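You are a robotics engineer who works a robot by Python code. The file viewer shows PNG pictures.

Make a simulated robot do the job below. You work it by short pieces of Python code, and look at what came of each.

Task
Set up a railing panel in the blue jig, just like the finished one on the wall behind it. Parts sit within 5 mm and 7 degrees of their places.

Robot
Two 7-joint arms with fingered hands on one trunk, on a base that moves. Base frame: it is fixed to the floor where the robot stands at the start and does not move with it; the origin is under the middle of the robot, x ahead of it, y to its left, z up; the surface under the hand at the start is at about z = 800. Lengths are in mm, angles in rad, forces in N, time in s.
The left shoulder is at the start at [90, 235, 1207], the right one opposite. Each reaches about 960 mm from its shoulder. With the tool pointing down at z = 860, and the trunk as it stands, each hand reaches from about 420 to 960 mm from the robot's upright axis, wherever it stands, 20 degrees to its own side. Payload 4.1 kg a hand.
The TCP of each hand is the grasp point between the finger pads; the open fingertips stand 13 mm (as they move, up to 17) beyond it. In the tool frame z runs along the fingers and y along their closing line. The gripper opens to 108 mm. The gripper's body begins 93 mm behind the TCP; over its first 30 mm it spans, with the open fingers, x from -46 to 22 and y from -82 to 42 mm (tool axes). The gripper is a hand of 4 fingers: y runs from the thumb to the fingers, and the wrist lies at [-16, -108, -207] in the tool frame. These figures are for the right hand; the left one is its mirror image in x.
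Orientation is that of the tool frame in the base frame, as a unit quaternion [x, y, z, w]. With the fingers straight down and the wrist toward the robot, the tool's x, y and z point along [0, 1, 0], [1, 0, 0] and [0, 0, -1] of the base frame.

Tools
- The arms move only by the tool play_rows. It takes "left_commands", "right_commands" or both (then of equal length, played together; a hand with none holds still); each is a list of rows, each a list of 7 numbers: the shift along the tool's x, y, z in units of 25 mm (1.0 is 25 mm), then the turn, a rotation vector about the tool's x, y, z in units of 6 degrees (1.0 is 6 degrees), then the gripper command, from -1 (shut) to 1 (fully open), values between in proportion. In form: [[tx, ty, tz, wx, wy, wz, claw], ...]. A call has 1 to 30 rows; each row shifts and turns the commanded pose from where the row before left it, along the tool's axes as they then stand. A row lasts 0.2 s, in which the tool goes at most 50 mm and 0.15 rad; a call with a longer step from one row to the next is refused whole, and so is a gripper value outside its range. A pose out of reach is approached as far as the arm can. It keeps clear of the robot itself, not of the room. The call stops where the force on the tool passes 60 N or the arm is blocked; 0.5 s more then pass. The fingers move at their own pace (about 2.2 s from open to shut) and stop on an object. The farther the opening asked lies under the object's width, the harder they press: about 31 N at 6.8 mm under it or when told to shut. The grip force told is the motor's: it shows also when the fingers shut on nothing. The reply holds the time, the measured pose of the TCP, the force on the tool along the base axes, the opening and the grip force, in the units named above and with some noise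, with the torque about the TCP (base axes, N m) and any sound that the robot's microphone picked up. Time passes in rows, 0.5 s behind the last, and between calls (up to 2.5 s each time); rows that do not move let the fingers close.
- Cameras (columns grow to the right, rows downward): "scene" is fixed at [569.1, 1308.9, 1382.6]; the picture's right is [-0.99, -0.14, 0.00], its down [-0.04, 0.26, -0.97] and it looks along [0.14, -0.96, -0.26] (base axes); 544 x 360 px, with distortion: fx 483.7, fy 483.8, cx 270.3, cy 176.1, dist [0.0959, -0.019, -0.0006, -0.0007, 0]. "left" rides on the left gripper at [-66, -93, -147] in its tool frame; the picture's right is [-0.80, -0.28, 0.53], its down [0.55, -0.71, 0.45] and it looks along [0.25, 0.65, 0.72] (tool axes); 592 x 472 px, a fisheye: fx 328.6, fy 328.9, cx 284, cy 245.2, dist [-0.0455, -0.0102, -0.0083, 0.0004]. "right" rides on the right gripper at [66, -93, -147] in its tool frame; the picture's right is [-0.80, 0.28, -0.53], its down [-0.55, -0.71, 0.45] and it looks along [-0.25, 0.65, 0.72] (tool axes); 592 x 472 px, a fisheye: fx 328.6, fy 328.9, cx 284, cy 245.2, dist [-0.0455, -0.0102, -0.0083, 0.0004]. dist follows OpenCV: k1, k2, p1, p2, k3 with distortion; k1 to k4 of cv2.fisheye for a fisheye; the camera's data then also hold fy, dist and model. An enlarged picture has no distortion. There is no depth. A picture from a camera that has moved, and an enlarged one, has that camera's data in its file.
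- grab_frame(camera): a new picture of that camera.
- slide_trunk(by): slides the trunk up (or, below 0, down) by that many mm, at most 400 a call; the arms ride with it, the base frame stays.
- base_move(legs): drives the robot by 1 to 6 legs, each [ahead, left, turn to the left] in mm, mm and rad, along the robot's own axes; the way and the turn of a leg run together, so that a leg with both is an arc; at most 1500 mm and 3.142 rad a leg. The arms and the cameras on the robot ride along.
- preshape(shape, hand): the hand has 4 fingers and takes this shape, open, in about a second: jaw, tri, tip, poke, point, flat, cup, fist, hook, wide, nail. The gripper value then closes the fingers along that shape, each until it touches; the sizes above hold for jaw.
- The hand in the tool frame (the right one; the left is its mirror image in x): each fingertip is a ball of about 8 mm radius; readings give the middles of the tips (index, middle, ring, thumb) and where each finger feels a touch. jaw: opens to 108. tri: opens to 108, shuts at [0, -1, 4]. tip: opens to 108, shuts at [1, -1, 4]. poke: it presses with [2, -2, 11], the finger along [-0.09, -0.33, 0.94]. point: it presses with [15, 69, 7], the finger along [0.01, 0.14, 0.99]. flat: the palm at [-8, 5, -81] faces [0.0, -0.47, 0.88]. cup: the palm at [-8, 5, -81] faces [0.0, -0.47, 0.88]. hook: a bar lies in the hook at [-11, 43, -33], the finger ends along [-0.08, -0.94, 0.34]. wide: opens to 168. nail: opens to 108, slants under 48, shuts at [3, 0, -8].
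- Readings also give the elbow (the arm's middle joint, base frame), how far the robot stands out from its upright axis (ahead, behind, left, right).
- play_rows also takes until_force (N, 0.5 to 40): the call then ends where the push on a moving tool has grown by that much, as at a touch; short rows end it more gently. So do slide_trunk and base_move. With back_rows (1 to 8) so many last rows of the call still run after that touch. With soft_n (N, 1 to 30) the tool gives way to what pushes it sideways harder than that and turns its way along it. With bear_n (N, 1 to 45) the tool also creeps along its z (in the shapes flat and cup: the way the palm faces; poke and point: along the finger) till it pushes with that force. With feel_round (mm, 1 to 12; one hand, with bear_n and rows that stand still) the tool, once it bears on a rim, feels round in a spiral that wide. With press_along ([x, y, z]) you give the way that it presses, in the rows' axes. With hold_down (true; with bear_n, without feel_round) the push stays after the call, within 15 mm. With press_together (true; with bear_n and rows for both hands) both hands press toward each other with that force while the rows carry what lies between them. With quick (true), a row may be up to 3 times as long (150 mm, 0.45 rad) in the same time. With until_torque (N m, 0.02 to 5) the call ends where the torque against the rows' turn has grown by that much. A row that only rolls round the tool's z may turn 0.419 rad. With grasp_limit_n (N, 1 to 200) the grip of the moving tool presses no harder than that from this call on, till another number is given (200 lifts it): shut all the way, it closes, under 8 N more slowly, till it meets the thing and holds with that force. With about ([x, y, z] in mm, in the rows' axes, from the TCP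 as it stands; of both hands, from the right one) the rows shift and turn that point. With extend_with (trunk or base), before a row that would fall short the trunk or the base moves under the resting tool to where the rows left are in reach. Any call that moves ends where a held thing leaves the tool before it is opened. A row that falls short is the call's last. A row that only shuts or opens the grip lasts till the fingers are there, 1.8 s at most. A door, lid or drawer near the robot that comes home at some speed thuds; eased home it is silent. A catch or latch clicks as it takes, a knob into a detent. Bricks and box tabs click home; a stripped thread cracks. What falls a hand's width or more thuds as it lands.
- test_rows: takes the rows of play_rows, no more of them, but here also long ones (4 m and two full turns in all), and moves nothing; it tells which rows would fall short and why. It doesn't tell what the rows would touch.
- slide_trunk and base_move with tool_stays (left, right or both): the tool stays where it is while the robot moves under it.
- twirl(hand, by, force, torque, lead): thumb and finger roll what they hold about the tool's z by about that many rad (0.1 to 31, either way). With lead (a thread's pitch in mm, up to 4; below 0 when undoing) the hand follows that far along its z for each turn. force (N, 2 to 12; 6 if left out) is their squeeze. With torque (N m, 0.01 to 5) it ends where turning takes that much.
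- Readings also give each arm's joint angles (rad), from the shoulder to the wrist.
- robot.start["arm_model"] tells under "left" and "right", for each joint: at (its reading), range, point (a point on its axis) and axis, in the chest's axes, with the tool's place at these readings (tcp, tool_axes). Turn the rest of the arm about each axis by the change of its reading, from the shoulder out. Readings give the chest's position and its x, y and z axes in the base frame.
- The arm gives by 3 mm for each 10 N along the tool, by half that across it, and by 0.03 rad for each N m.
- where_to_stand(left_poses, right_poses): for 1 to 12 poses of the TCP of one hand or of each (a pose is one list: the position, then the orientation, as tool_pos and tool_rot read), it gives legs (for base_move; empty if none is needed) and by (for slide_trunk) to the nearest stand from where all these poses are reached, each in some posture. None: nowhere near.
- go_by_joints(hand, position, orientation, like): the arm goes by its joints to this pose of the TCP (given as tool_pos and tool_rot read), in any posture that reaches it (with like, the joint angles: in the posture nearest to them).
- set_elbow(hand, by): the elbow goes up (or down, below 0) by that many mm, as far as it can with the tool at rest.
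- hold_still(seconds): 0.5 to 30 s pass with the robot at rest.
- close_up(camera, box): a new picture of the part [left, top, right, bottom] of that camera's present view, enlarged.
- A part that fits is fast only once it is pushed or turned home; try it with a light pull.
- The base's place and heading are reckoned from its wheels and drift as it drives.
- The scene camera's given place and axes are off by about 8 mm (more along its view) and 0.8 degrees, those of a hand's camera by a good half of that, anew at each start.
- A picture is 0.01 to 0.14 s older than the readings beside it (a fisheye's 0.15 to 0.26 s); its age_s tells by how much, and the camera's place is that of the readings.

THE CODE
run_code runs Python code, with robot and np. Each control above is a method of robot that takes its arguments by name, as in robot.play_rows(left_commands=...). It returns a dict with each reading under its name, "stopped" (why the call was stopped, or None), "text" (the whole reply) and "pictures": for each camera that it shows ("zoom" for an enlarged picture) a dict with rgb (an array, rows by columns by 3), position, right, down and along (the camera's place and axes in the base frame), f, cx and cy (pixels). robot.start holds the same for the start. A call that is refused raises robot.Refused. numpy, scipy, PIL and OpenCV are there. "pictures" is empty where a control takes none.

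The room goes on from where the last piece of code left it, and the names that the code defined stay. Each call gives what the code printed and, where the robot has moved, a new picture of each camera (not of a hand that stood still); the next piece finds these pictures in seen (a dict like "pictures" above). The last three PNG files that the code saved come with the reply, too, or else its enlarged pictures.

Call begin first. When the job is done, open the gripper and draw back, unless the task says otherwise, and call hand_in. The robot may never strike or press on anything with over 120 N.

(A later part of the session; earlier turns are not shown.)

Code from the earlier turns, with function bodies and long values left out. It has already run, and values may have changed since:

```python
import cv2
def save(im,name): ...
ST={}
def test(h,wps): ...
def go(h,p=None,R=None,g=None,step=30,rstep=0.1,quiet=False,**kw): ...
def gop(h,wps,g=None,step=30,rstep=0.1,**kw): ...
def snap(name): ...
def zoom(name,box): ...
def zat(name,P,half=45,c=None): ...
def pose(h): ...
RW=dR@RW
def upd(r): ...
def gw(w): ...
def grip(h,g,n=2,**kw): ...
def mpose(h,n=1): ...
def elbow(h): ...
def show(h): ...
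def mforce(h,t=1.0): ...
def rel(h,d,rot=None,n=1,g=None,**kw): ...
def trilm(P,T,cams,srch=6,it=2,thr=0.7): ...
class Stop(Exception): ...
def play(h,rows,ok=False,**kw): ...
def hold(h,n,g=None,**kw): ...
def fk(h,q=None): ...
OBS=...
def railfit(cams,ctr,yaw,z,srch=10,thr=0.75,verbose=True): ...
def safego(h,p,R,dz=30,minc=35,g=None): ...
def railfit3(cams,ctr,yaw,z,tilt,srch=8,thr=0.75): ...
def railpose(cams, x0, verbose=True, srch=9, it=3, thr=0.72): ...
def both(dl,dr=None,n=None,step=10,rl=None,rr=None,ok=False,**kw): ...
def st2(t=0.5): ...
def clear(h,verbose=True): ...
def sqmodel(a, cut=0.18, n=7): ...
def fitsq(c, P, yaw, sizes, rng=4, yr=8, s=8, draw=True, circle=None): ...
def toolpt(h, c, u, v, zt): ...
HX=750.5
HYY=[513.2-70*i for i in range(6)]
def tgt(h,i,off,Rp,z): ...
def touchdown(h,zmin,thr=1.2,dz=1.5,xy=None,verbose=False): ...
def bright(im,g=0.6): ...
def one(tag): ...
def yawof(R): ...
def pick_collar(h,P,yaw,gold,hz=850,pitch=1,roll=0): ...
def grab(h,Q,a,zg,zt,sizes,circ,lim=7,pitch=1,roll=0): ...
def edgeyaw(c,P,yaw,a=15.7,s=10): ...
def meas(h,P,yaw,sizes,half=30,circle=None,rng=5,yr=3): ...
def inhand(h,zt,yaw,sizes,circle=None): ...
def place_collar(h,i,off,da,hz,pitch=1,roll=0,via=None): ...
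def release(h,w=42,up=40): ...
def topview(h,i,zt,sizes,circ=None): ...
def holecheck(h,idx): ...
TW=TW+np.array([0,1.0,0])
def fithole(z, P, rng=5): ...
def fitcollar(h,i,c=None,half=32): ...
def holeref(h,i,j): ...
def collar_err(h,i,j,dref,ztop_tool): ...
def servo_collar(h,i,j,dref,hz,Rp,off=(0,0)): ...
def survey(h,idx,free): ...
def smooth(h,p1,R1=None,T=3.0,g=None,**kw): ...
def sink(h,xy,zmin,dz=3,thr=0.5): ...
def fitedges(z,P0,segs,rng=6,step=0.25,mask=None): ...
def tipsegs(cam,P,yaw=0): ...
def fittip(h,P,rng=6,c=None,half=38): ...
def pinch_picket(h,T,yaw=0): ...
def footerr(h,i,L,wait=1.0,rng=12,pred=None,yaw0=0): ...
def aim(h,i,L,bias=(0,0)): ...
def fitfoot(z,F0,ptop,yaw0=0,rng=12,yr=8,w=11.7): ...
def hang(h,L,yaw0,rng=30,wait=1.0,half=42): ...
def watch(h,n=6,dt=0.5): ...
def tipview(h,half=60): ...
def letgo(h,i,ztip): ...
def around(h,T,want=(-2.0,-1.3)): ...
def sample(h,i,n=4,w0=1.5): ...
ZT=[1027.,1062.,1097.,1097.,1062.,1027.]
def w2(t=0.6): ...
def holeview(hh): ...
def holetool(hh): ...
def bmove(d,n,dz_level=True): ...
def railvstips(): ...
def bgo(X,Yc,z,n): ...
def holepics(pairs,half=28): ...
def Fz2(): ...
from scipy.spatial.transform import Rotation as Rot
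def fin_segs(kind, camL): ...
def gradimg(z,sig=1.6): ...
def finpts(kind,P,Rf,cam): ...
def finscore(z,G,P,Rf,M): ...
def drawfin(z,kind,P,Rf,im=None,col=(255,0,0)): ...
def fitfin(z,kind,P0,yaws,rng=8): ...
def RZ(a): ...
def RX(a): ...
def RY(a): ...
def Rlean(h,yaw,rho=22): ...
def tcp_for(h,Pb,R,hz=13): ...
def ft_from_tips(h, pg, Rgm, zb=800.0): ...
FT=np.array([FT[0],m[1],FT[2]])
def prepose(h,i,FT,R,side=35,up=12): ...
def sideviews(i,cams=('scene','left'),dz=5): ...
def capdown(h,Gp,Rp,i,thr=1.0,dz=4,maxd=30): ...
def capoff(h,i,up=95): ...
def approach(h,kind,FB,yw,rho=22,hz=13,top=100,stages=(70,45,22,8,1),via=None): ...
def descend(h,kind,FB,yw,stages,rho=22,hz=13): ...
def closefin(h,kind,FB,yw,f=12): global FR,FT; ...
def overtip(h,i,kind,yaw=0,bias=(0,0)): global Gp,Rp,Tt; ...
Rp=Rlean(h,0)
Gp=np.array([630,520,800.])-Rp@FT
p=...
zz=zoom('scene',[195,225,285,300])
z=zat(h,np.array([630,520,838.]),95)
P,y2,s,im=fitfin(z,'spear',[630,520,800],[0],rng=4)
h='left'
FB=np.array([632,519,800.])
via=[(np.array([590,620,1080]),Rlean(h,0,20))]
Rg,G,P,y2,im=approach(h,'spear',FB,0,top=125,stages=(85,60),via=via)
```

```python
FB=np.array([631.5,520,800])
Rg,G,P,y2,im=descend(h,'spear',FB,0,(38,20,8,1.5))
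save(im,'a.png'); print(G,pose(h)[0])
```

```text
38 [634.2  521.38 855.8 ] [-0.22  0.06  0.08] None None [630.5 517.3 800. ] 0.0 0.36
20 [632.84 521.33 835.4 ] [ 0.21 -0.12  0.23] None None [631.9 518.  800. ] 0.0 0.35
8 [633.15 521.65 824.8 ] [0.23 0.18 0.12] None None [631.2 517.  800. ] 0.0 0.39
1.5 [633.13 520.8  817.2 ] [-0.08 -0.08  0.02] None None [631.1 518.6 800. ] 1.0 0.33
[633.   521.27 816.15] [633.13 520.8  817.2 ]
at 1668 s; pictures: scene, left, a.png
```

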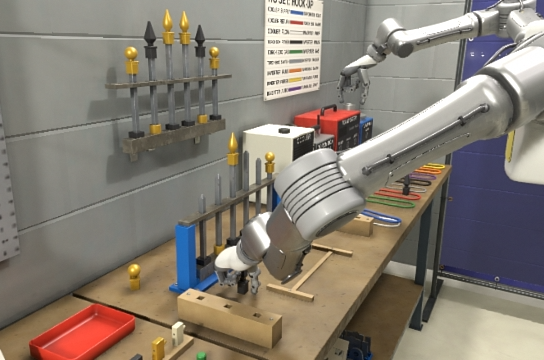

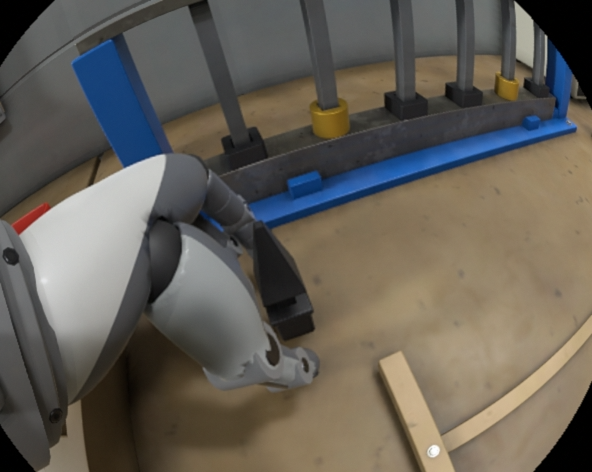

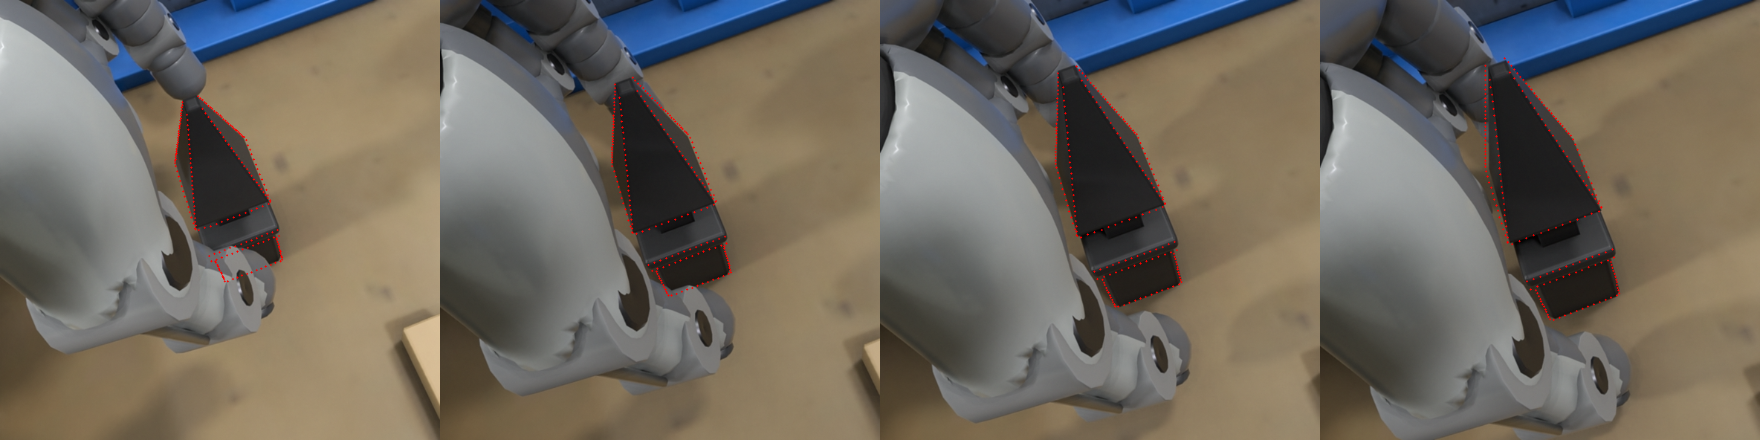

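```python
im=closefin(h,'spear',np.array([631.3,518.4,800]),0)
save(im,'b.png')
p,R=pose(h)
smooth(h,np.array([620,510,1000]),None,T=3.0)
save(overtip(h,1,'spear',0,(0,0)),'a.png')
```

```text
[-1.0, 12.4, 3.9] [0.3, -18.8, 3.5] w 16.2 f 11.7 F [-0.12, 0.06, -0.22] [-1.0, 8.6, 3.7] [-0.3, -12.8, 3.4]
[633.23 520.83 817.2 ] [628.7 518.4 800. ] -2.0 0.33100993069733564
finial in tool [ 4.24 -4.53 16.84] tips mid [-0.35 -3.2   3.7 ]
    [-1.0, 12.4, 3.9] [0.3, -18.8, 3.5] w 16.2 f 12.3 F [-0.09, -0.43, -0.77] [-0.3, 7.8, 3.3] [-0.5, -13.3, 3.4]
    [-1.0, 12.4, 3.9] [0.3, -18.8, 3.5] w 16.2 f 11.7 F [0.18, -0.19, -0.64] [-2.0, 8.9, 3.5] [0.1, -12.9, 2.7]
    [-0.9, 12.5, 4.6] [1.1, -17.6, 2.5] w 14.7 f 12.3 F [-0.09, 0.04, -0.54] [-1.1, 9.1, 5.4] [0.2, -11.4, 2.8]
   clear left [(104, 'palm', 'P2'), (105, 'palm', 'P1'), (116, 'palm', 'P0')]
tip [ 749.   442.2 1062. ] 0.6328139697878792
base [ 750.19  479.28 1074.29]
base [ 747.82  441.7  1069.39]
at 1689 s; pictures: scene, left, b.png, a.png
```

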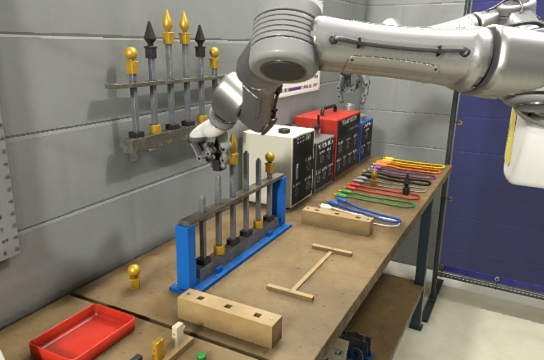

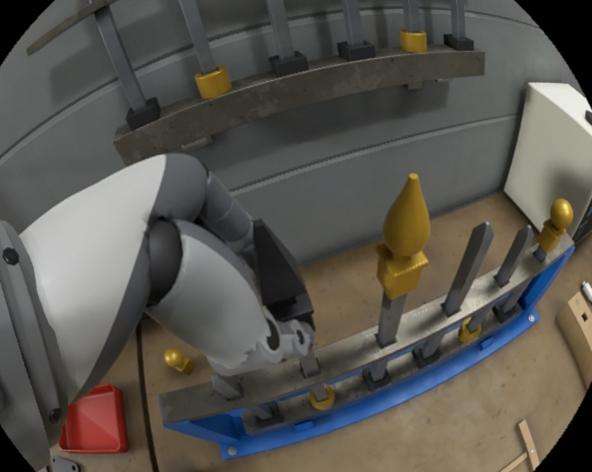

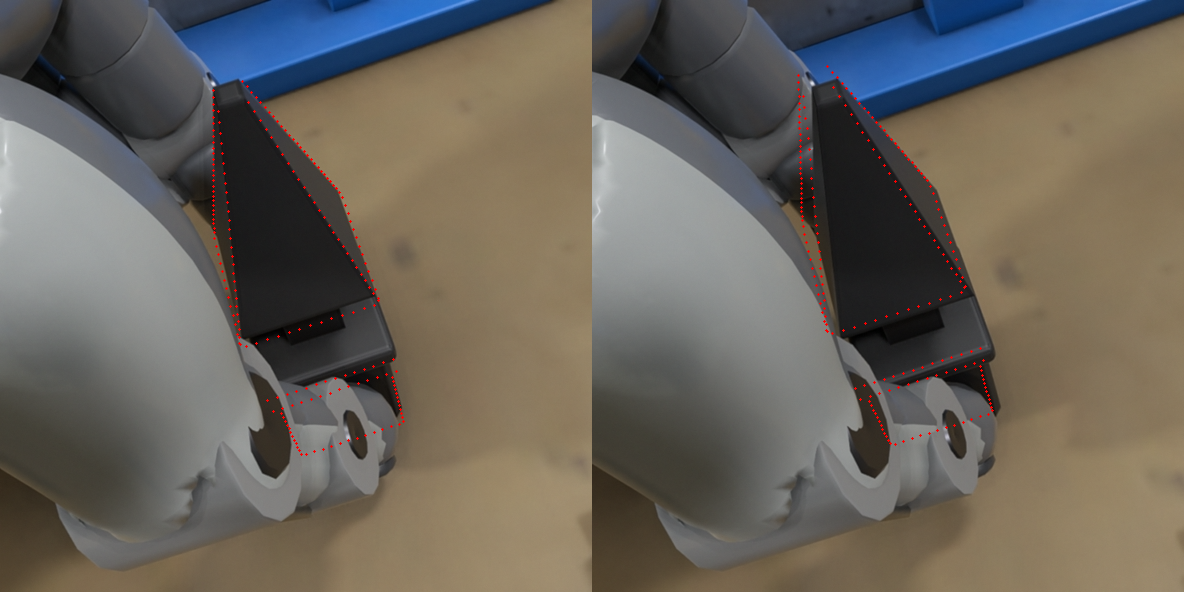

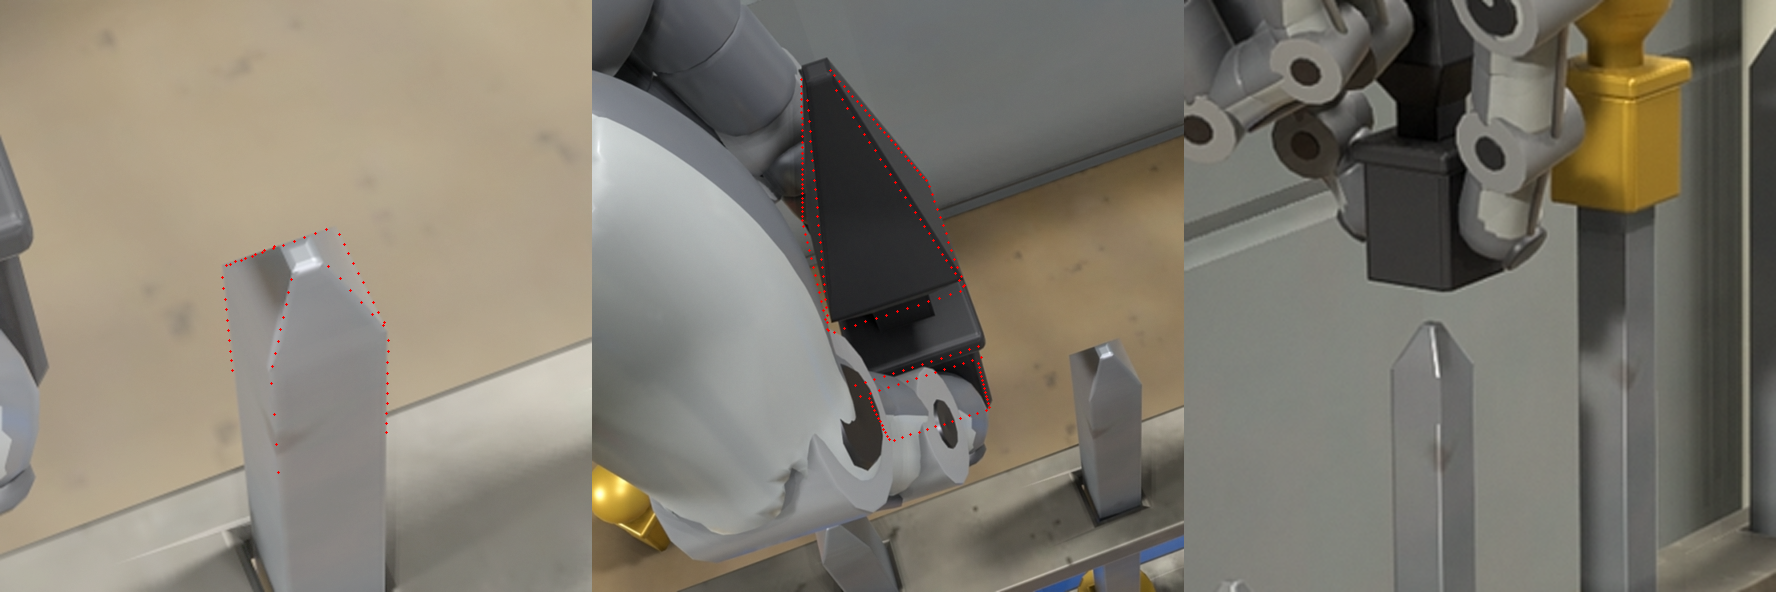

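```python
r=capdown(h,Gp+[0.5,0.5,0],Rp,1,maxd=31)
save(np.hstack(sideviews(1,('scene',),5)+[zat(h,pose(h)[0],90)['rgb']]),'a.png')
```

```text
[-0.4 -1.1  4.2] [-0.   0.2 -0.8]
    [-2.3 -1.3 -0.3] [ 0.5  0.3 -0.4]
    [-1.8 -0.1 -4.4] [-0.2 -0.  -0.5]
    [-0.  -0.3 -9.1] [ 0.3  0.3 -0.1]
    [ -0.5   0.5 -12.3] [ 0.  -0.1 -0.6]
    [ -1.1  -0.5 -17. ] [ 0.1  0.  -0.4]
    [ -2.9  -1.5 -17. ] [-0.2  0.1 -0.4]
    [  1.   -0.8 -21.5] [-2.2  0.   0. ]
    [ -0.3   1.4 -24.2] [ 0.1 -0.2 -0.9]
    [ -1.4  -1.1 -26.8] [0.4 0.  1.6]
at 1702 s; pictures: scene, left, a.png
```

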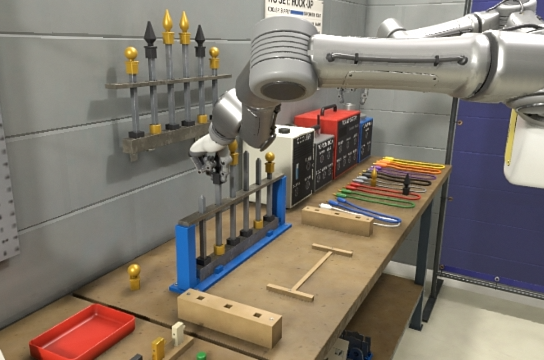

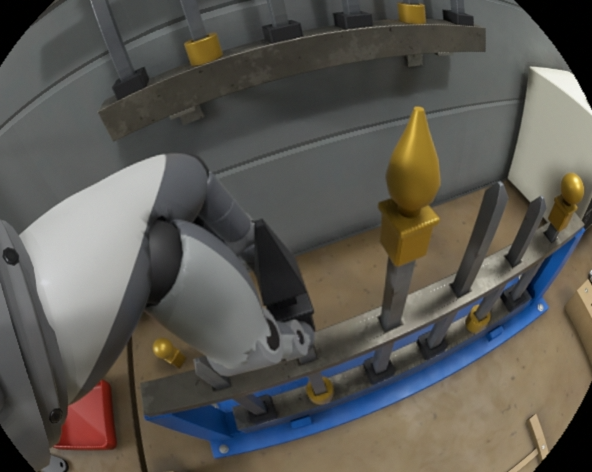

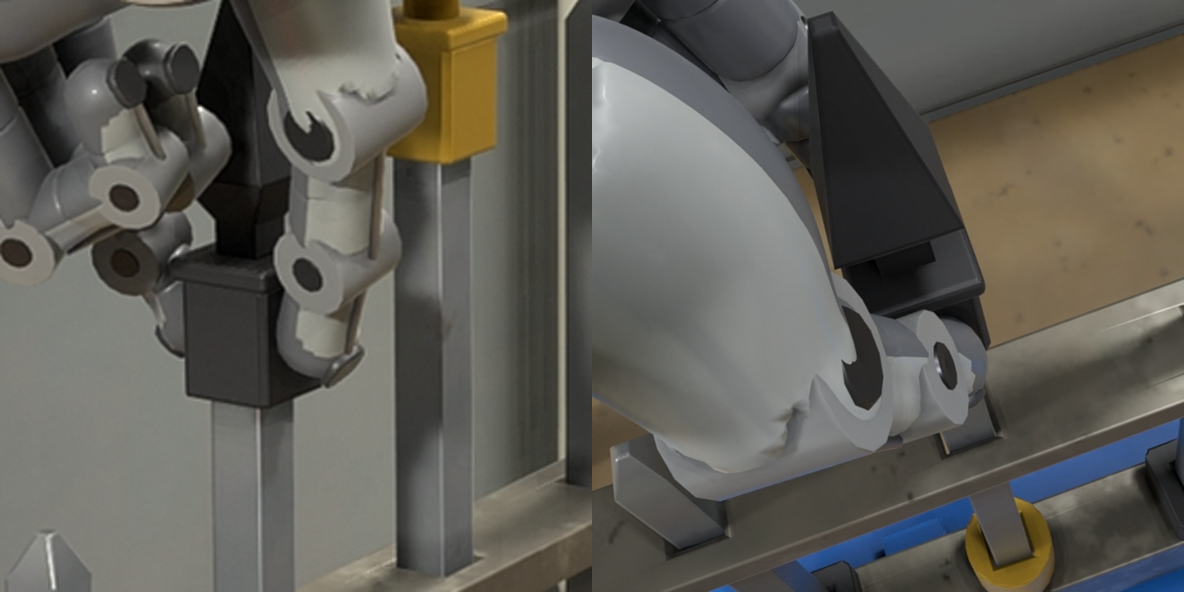

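```python
capoff(h,1,112)
OBS['P1']=(750.5,HYY[1],1124,13)
wps=[(np.array([750,560,1170]),Rlean(h,0,15)),(np.array([790,700,1060]),Rlean(h,0,5))]
print(test(h,wps)); gop(h,wps)
upd(robot.hold_still(seconds=0.6))
z=zat(h,np.array([865,635,830.]),55)
P,y2,s,im=fitfin(z,'ball',[865,635,800],np.arange(-45,45,6),rng=14); print(P,y2,s)
save(np.hstack([im]+sideviews(1,('scene',),10)),'a.png')
```

```text
53.4 None
left: p=[ 751.6  444.6 1166.9] ypr=0.3,0.2,-22.4 F=[ 0.3 -0.8  0. ] T=[ 0.02  0.02 -0.02] w=53.4 gf=0.0 elb=[ 397.  766. 1440.] stop=None
every row is in reach
left fingertips at the last pose, as now bent (base frame): [[1010.0, 378.0, 1055.0], [979.0, 404.0, 1109.0], [981.0, 422.0, 1116.0], [947.0, 403.0, 1056.0]]
left: p=[ 789.9  701.9 1057. ] ypr=-0.1,-0.1,-5.0 F=[ 0.8 -0.4  0.1] T=[-0.02 -0.01 -0.05] w=53.4 gf=0.0 elb=[ 369.  814. 1405.] stop=None
[868.  626.7 800. ] -43.0 0.32036420386228065
at 1712 s; pictures: scene, left, a.png
```

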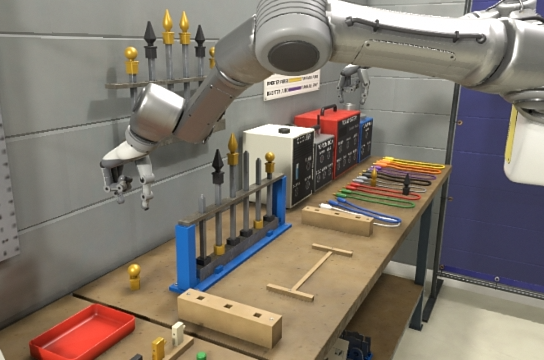

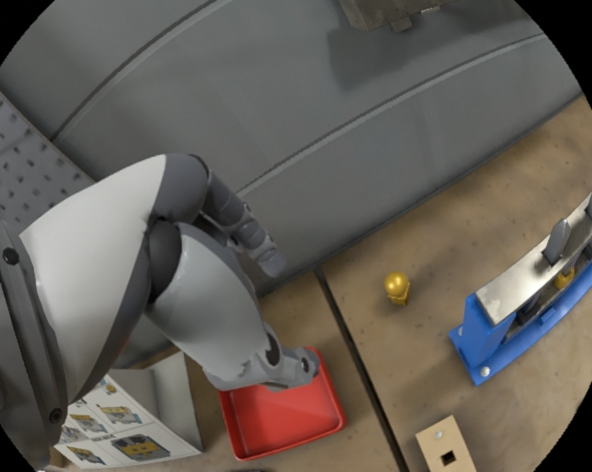

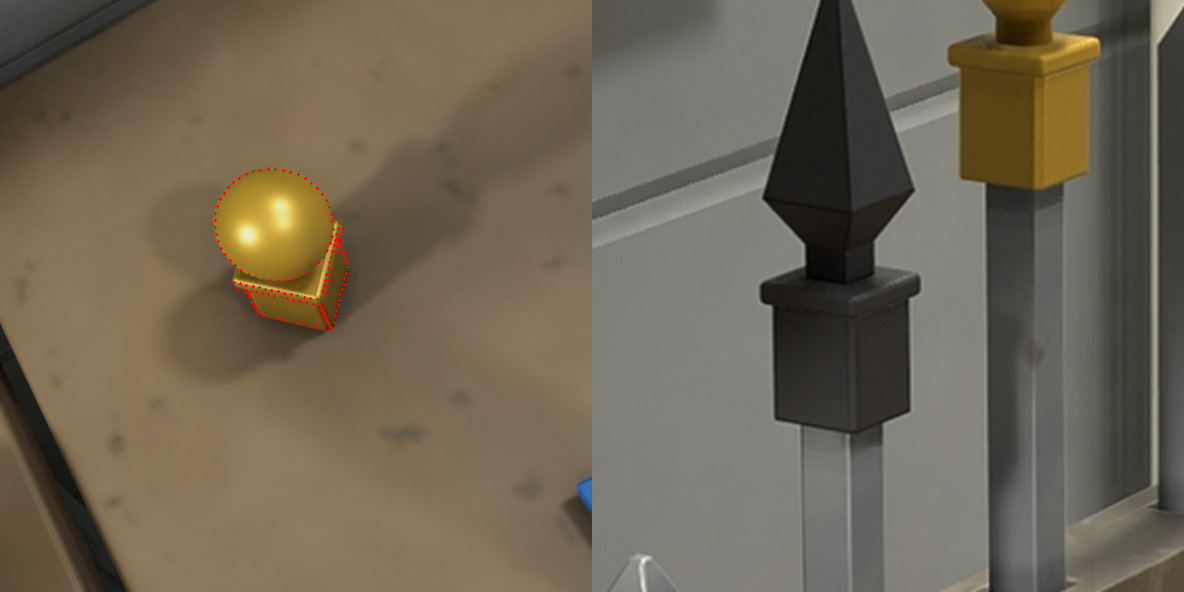

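```python
FB=np.array([868,627,800.])
def tobase(p,R):
    pb=RW.T@(np.array(p)-TW); q=Rot.from_matrix(RW.T@R).as_quat(); return [float(x) for x in list(pb)+list(q)]
print(tobase(*pose('left')), ST['left_tool_pos'], ST['left_tool_rot'])
for rho in (22,16):
    Rg=Rlean(h,-43,rho); G=tcp_for(h,FB,Rg)
    print(test(h,[(G+[0,0,100],Rg),(G,Rg)]))
    r=robot.where_to_stand(left_poses=[tobase(G+[0,0,100],Rg),tobase(G,Rg),tobase(G+[15,0,0],Rg)])
    print({k:v for k,v in r.items() if k in ('legs','by','text')})
x,y,th=ST['robot x, y, heading']; print(RW@np.array([x,y,0])+TW, np.degrees(th)+np.degrees(np.arctan2(RW[1,0],RW[0,0])), ST['stands out'], ST['trunk travel left (down, up)'])
```

```text
[977.6000000000003, 391.1000000000002, 1056.9, 0.8157320760123191, 0.5768105488469465, -0.03598817982407291, 0.02399211988271528] [977.6, 391.1, 1056.9] [0.816, 0.577, -0.036, 0.024]
left hand would fall short: row 2, 3, 4 (row 2: the arm is stretched; short by 26.0 mm and 0.122 rad; no clear posture reaches the last pose from here; it does with the base 200.0 mm ahead and 0.0 to the left and the trunk moved by -150.0; with extend_with the robot looks for a place from which the rows are in reach)
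left fingertips at the last pose, as now bent (base frame): [[1043.0, 262.0, 814.0], [1052.0, 309.0, 861.0], [1067.0, 322.0, 863.0], [1014.0, 323.0, 814.0]]
{'text': 'legs: [[75.0, 225.0, 0.0], [0.0, 0.0, -1.047]]\nby: -300.0', 'legs': [[75.0, 225.0, 0.0], [0.0, 0.0, -1.047]], 'by': -300.0}
left hand would fall short: row 2, 3, 4 (row 2: the arm is stretched; short by 19.0 mm and 0.087 rad; no clear posture reaches the last pose from here; it does with the base 200.0 mm ahead and 0.0 to the left and the trunk moved by -150.0; with extend_with the robot looks for a place from which the rows are in reach)
left fingertips at the last pose, as now bent (base frame): [[1043.0, 262.0, 814.0], [1047.0, 307.0, 864.0], [1062.0, 319.0, 868.0], [1014.0, 324.0, 814.0]]
{'text': 'legs: [[75.0, 225.0, 0.0], [0.0, 0.0, -0.524]]\nby: -300.0', 'legs': [[75.0, 225.0, 0.0], [0.0, 0.0, -0.524]], 'by': -300.0}
[-17.49 339.26   0.  ] -0.5627042204869177 [863.0, 289.0, 555.0, 673.0] [-836.0, 104.0]
at 1712 s; pictures: scene
```

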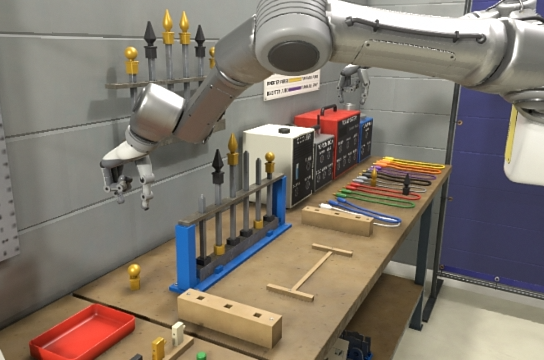

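```python
gop('left',[(np.array([700,730,1150]),Rlean(h,0,5)),(np.array([540,760,1280]),Rlean(h,0,0))])
def basepose():
    x,y,th=ST['robot x, y, heading']; return (RW@np.array([x,y,0])+TW)[:2], np.degrees(th)+np.degrees(np.arctan2(RW[1,0],RW[0,0]))
r=robot.base_move(legs=[[0,200,0],[0,0,float(np.radians(-20.5))]]); upd(r); print(r['stopped'],basepose())
r=robot.base_move(legs=[[20,8,0]]); upd(r); print(r['stopped'],basepose())
show('left'); show('right')
r=robot.slide_trunk(by=-200); upd(r); print(r['stopped'],ST['trunk travel left (down, up)'])
show('left'); show('right')
Rg=Rlean(h,-43,20); G=tcp_for(h,FB,Rg)
print(test(h,[(G+[0,0,200],Rg),(G+[0,0,100],Rg),(G,Rg),(G+[12,0,0],Rg)]))
```

```text
left: p=[ 538.8  756.7 1283.1] ypr=0.4,0.1,-0.3 F=[ 0.8  0.6 -0.2] T=[-0.02  0.02  0.03] w=53.4 gf=0.0 elb=[ 119.  932. 1482.] stop=None
None (array([-19.26, 539.62]), np.float64(-21.07459328617039))
None (array([  1.65, 542.84]), np.float64(-20.845410168118057))
left: p=[ 676.8  733.5 1281.1] ypr=-20.3,-0.2,-0.2 F=[ 0.7  0.5 -0.7] T=[ 0.02 -0.03 -0.01] w=53.4 gf=0.1 elb=[ 344. 1044. 1483.] stop=None
right: p=[ 420.7 -110.6 1199.1] ypr=-20.6,0.1,-0.2 F=[-0.2 -0.7 -0.5] T=[0.02 0.02 0.01] w=52.2 gf=0.0 elb=[ -32.  -78. 1454.] stop=None
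None [-637.0, 303.0]
left: p=[ 672.2  734.4 1082.8] ypr=-20.3,0.1,-0.2 F=[ 0.6 -0.3  0. ] T=[ 0.01 -0.03 -0.01] w=53.4 gf=0.1 elb=[ 343. 1048. 1282.] stop=None
right: p=[ 418.3 -111.8 1000.3] ypr=-20.6,0.2,0.1 F=[-0.1  0.4 -0.1] T=[-0.    0.01 -0.01] w=52.2 gf=0.0 elb=[ -34.  -77. 1255.] stop=None
every row is in reach
left fingertips at the last pose, as now bent (base frame): [[1054.0, 259.0, 811.0], [1062.0, 305.0, 860.0], [1077.0, 318.0, 862.0], [1026.0, 320.0, 811.0]]
at 1723 s; pictures: scene, right, left
```

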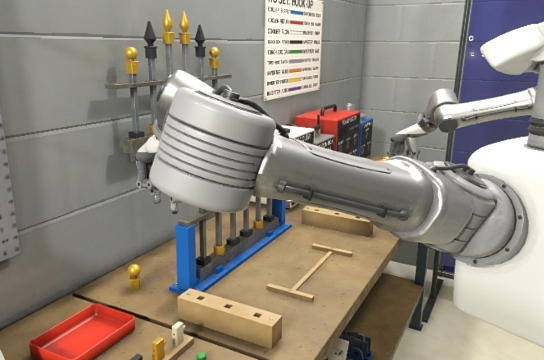

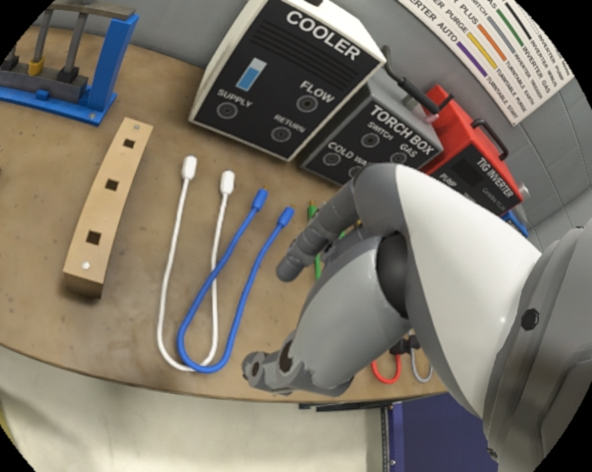

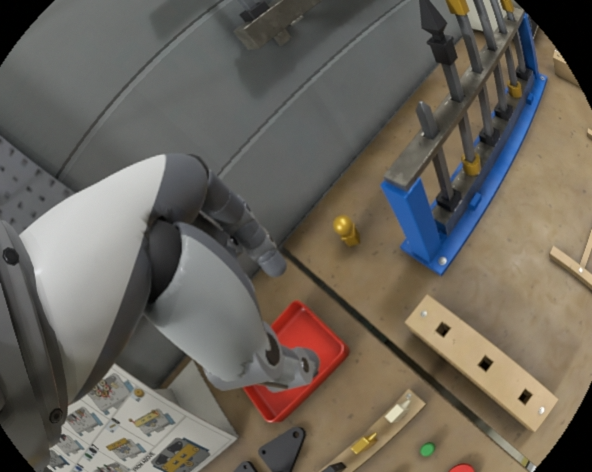

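```python
c=snap(h)
z=zat(h,FB+[0,0,30],45,c=c)
P,y2,s,im0=fitfin(z,'ball',FB,np.arange(-55,-30,6),rng=12); print(P,y2,s)
T0,sc,im1=fittip(h,np.array([HX,HYY[0],ZT[0]]),rng=9,c=c); print(T0,sc)
wps=[(np.array([770,705,1000]),Rlean(h,-40,20)),(np.array([830,665,930]),Rlean(h,-43,20))]
print(test(h,wps)); gop(h,wps); clear(h)
upd(robot.hold_still(seconds=0.6))
z=zat(h,P+[0,0,30],60)
P,y2,s,im=fitfin(z,'ball',P,np.arange(-55,-30,6),rng=7); print(P,y2,s)
save(np.hstack([im0,im1,im]),'a.png')
```

```text
[865. 627. 800.] -41.0 0.3151362982186615
[ 745.   516.2 1027. ] 0.797452490420461
every row is in reach
left fingertips at the last pose, as now bent (base frame): [[1018.0, 312.0, 925.0], [1026.0, 358.0, 974.0], [1041.0, 371.0, 976.0], [990.0, 373.0, 925.0]]
left: p=[833.2 664.3 932. ] ypr=-42.9,-0.2,-20.1 F=[ 1.1  0.1 -0.3] T=[-0.01  0.02  0.05] w=53.4 gf=0.0 elb=[ 501.  914. 1217.] stop=None
   clear left [(112, 'palm', 'postL'), (148, 'cam', 'postL'), (167, 'wrist', 'postL')]
[868.3 626.7 800. ] -43.0 0.33161575947649863
at 1727 s; pictures: scene, left, a.png
```

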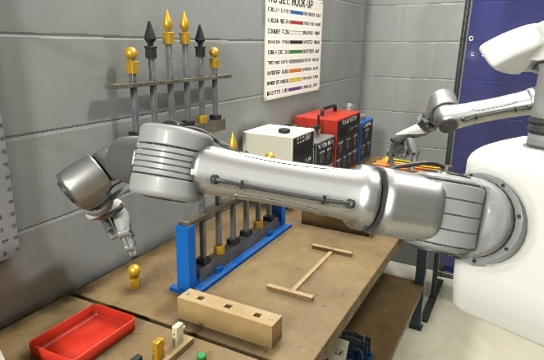

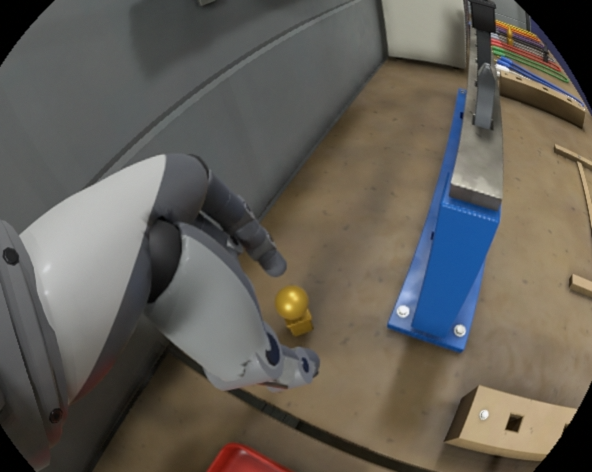

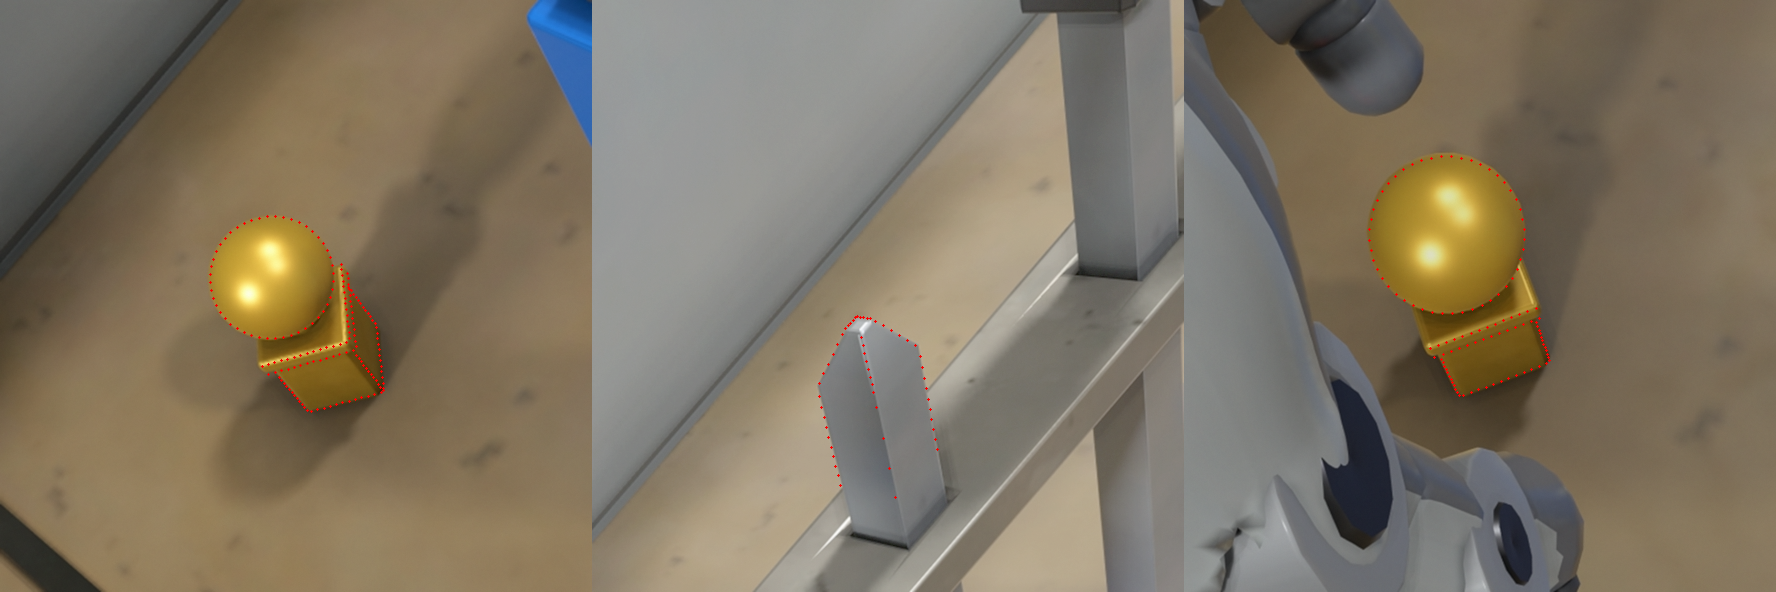

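```python
FB=np.array([869,627.5,800.]); Rg=Rlean(h,-43,21); G=tcp_for(h,FB,Rg)
print(test(h,[(G+[0,0,85],Rg),(G,Rg)]))
go(h,G+[0,0,85],Rg,step=10)
Rg,G,P,y2,im=descend(h,'ball',FB,-43,(45,22,8,1.5),rho=21)
save(im,'a.png'); print(G,pose(h)[0]); show(h)
zz=zoom('scene',[85,235,175,300]); save(cv2.resize(zz['rgb'],None,fx=1.5,fy=1.5),'b.png')
```

```text
every row is in reach
left fingertips at the last pose, as now bent (base frame): [[1041.0, 264.0, 810.0], [1050.0, 311.0, 857.0], [1065.0, 323.0, 860.0], [1013.0, 325.0, 809.0]]
left: p=[868.9 626.5 898.3] ypr=-42.9,-0.0,-20.8 F=[ 0.1 -0.1  0.8] T=[-0.    0.03  0.  ] w=53.4 gf=0.1 elb=[ 531.  864. 1180.] stop=None
45 [870.59 628.37 861.4 ] [-0.16 -0.24  0.08] None None [866.7 627.2 800. ] -45.0 0.3
22 [870.09 626.18 837.9 ] [ 0.29 -0.19 -0.41] None None [867.3 628.2 800. ] -43.0 0.32
8 [871.19 628.48 823.4 ] [-0.   -0.2   0.39] None None [867.7 628.2 800. ] -44.0 0.37
1.5 [871.21 627.21 817.8 ] [-0.15  0.1   0.35] None None [868.3 627.5 800. ] -44.0 0.35
[870.93 627.37 816.17] [871.21 627.21 817.8 ]
left: p=[871.2 627.2 817.8] ypr=-43.2,0.1,-21.0 F=[ 0.3 -0.1  1.1] T=[-0.03  0.02  0.  ] w=53.4 gf=0.0 elb=[ 538.  844. 1134.] stop=None
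at 1736 s; pictures: scene, left, a.png, b.png
```

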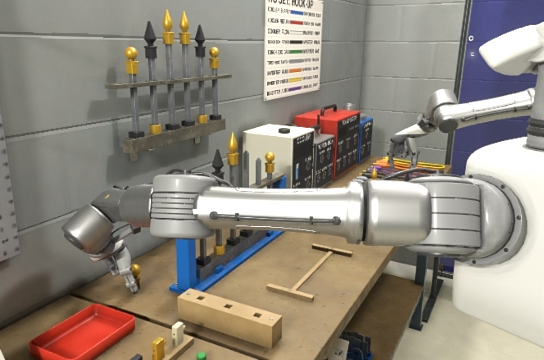

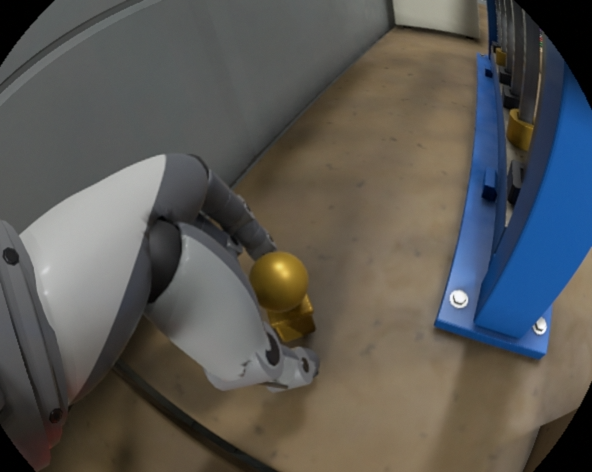

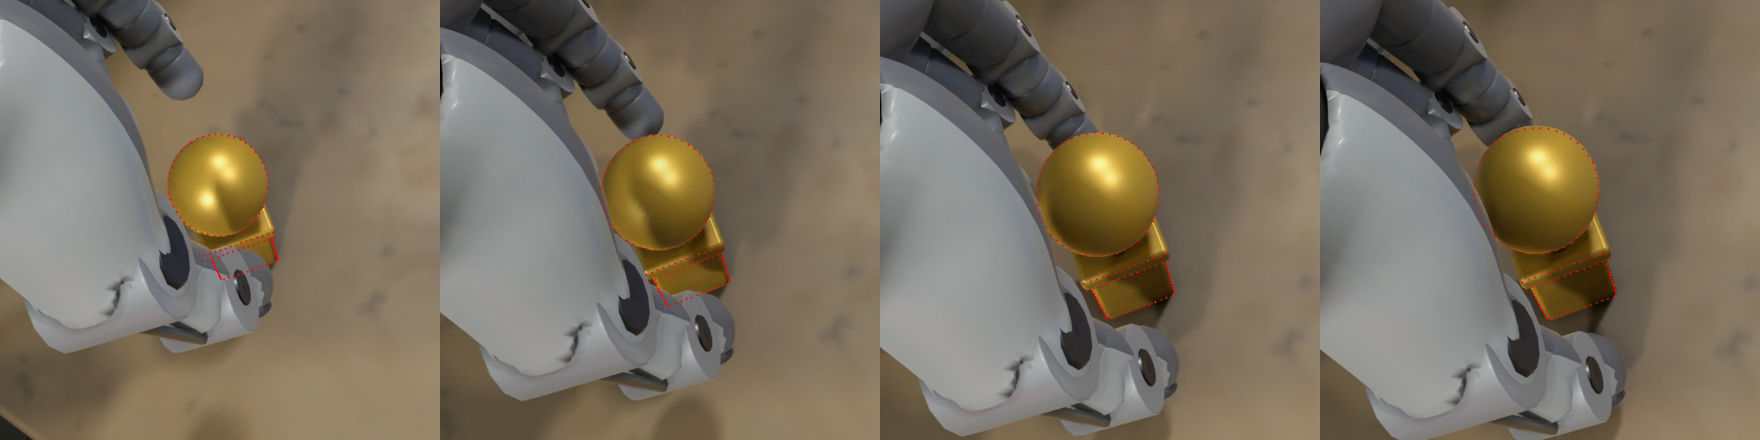

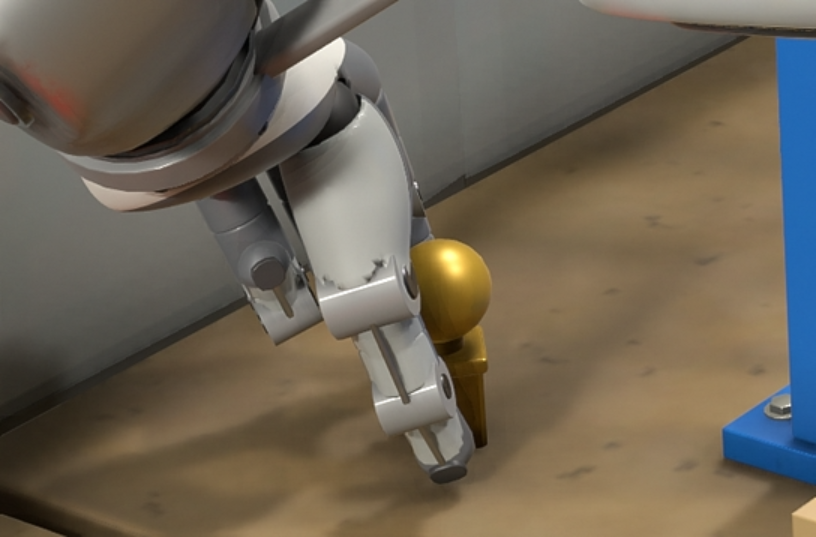

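```python
im=closefin(h,'ball',np.array([868.3,627.5,800]),-44)
save(im,'b.png')
p,R=pose(h)
print(test(h,[(np.array([850,650,920]),R),(np.array([780,710,1010]),R),(np.array([690,650,1075]),Rlean(h,0)),(np.array([635,548,1067]),Rlean(h,0)),(np.array([750,548,1057]),Rlean(h,0)),(np.array([750,513,1017]),Rlean(h,0))]))
smooth(h,np.array([855,645,915]),None,T=2.6)
smooth(h,np.array([780,710,1020]),None,T=2.8)
smooth(h,np.array([690,650,1075]),Rlean(h,0),T=4.0)
save(overtip(h,0,'ball',0,(0,0)),'a.png')
```

```text
[-0.7, 12.8, 4.2] [0.5, -18.9, 3.1] w 17.2 f 11.2 F [-0.19, 0.13, 0.35] [-0.8, 8.3, 3.5] [-0.4, -12.5, 3.3]
[871.21 627.21 817.7 ] [868.6 626.9 800. ] -49.0 0.2887539715502198
finial in tool [ 4.48 -1.75 17.24] tips mid [-0.1  -3.05  3.65]
    [-0.7, 12.8, 4.2] [0.5, -18.9, 3.1] w 17.2 f 12.6 F [0.09, 0.21, -1.03] [-1.1, 8.4, 4.0] [0.0, -13.4, 3.4]
    [-0.7, 12.8, 4.2] [0.5, -18.9, 3.1] w 17.2 f 12.0 F [0.46, -0.19, -0.37] [-1.3, 7.9, 3.9] [-0.6, -12.6, 2.9]
every row is in reach
left fingertips at the last pose, as now bent (base frame): [[889.0, 219.0, 1013.0], [887.0, 256.0, 1072.0], [890.0, 276.0, 1072.0], [860.0, 231.0, 1014.0]]
    [-0.7, 12.8, 4.2] [1.1, -19.0, 2.3] w 18.1 f 11.6 F [0.0, -0.01, -0.51] [-1.0, 8.2, 4.0] [0.0, -12.7, 2.7]
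   clear left [(104, 'palm', 'P1'), (107, 'palm', 'P0'), (132, 'cam', 'P1')]
tip [ 750.25  511.7  1027.  ] 0.5793286611546615
base [ 750.46  549.32 1041.03]
base [ 751.21  509.86 1032.14]
at 1764 s; pictures: scene, left, b.png, a.png
```

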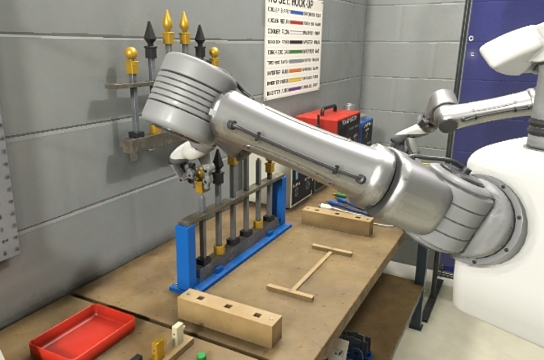

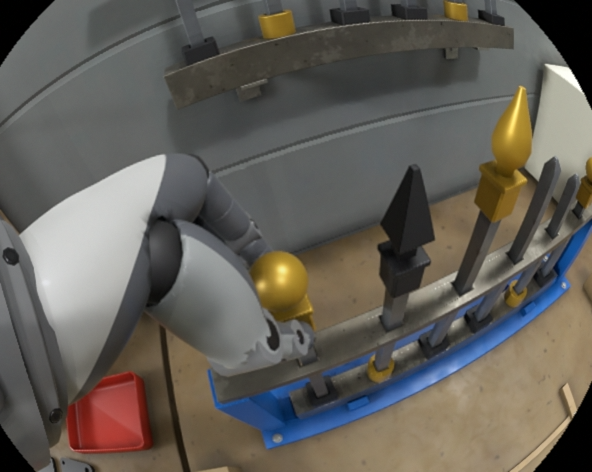

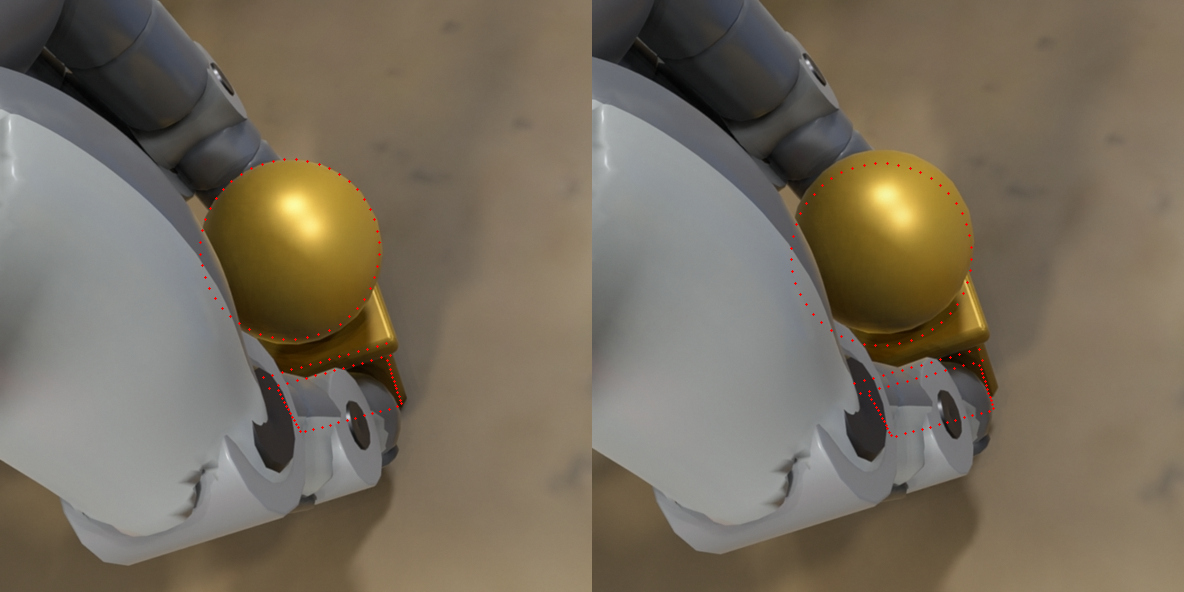

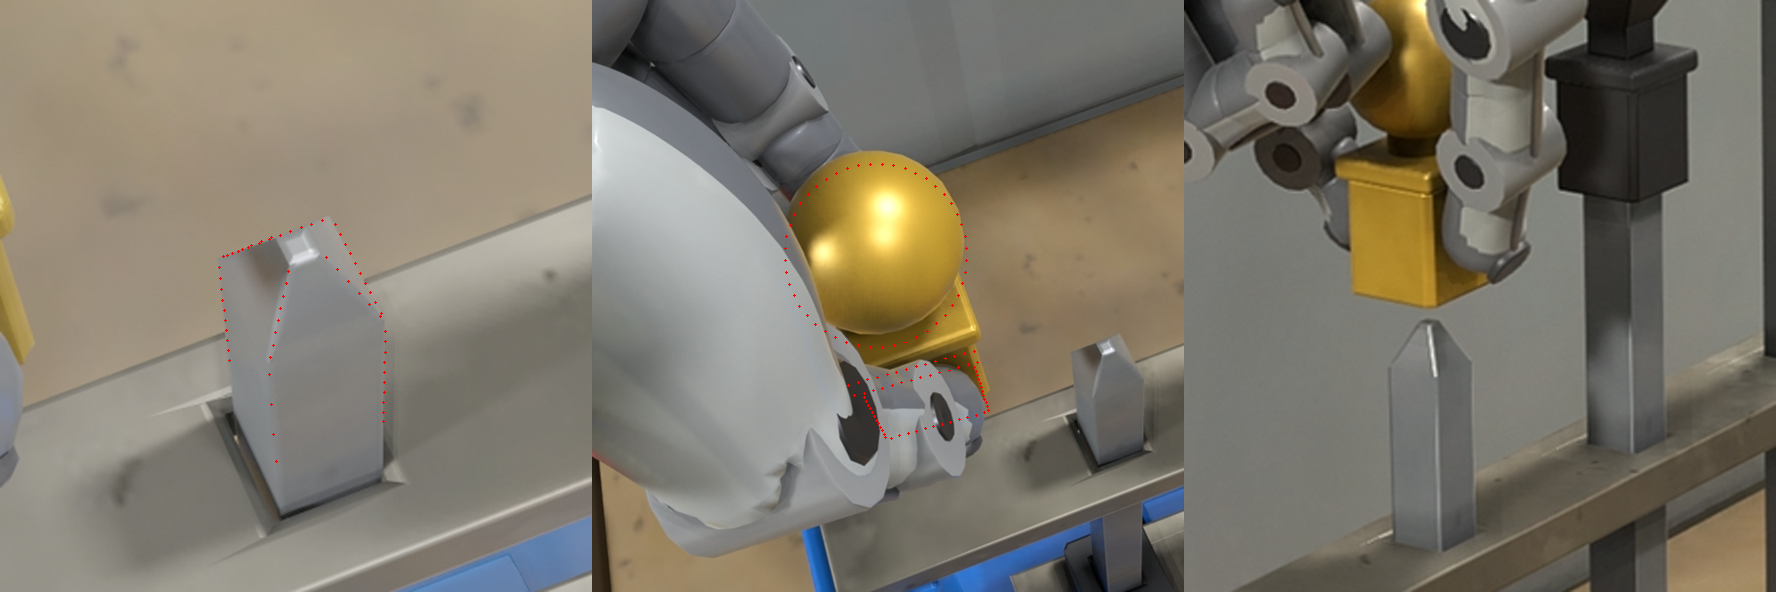

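```python
Gp=Gp+np.array([-1.8,0,0])
rel(h,[-2.5,1.6,0],n=2); upd(robot.hold_still(seconds=0.5))
im0=sideviews(0,('scene',),15)[0]
r=capdown(h,Gp,Rp,0,maxd=31)
save(np.hstack([im0]+sideviews(0,('scene',),5)+[zat(h,pose(h)[0],90)['rgb']]),'a.png')
```

```text
[-1.6 -1.4 -0.5] [-0.  -0.2 -0.4]
    [-2.5 -2.3 -4. ] [ 0.1  0.3 -0.2]
    [-0.9 -1.4 -7.7] [-0.1  0.  -0.7]
    [ -2.3  -1.2 -12.5] [-0.1 -0.2 -0.5]
    [ -0.8  -1.3 -16. ] [-0.7  0.5 -0.7]
    [ -0.8  -1.4 -19. ] [-0.2  0.7 -0.3]
    [ -2.7  -2.7 -21.2] [ 0.7  0.6 -0.2]
    [ -3.4  -1.1 -24.5] [-0.3 -0.2 -0.6]
    [ -1.1  -0.8 -26.8] [ 0.1  0.  -0.1]
    [ -1.3  -1.2 -27.3] [0.  0.6 2.5]
at 1777 s; pictures: scene, left, a.png
```

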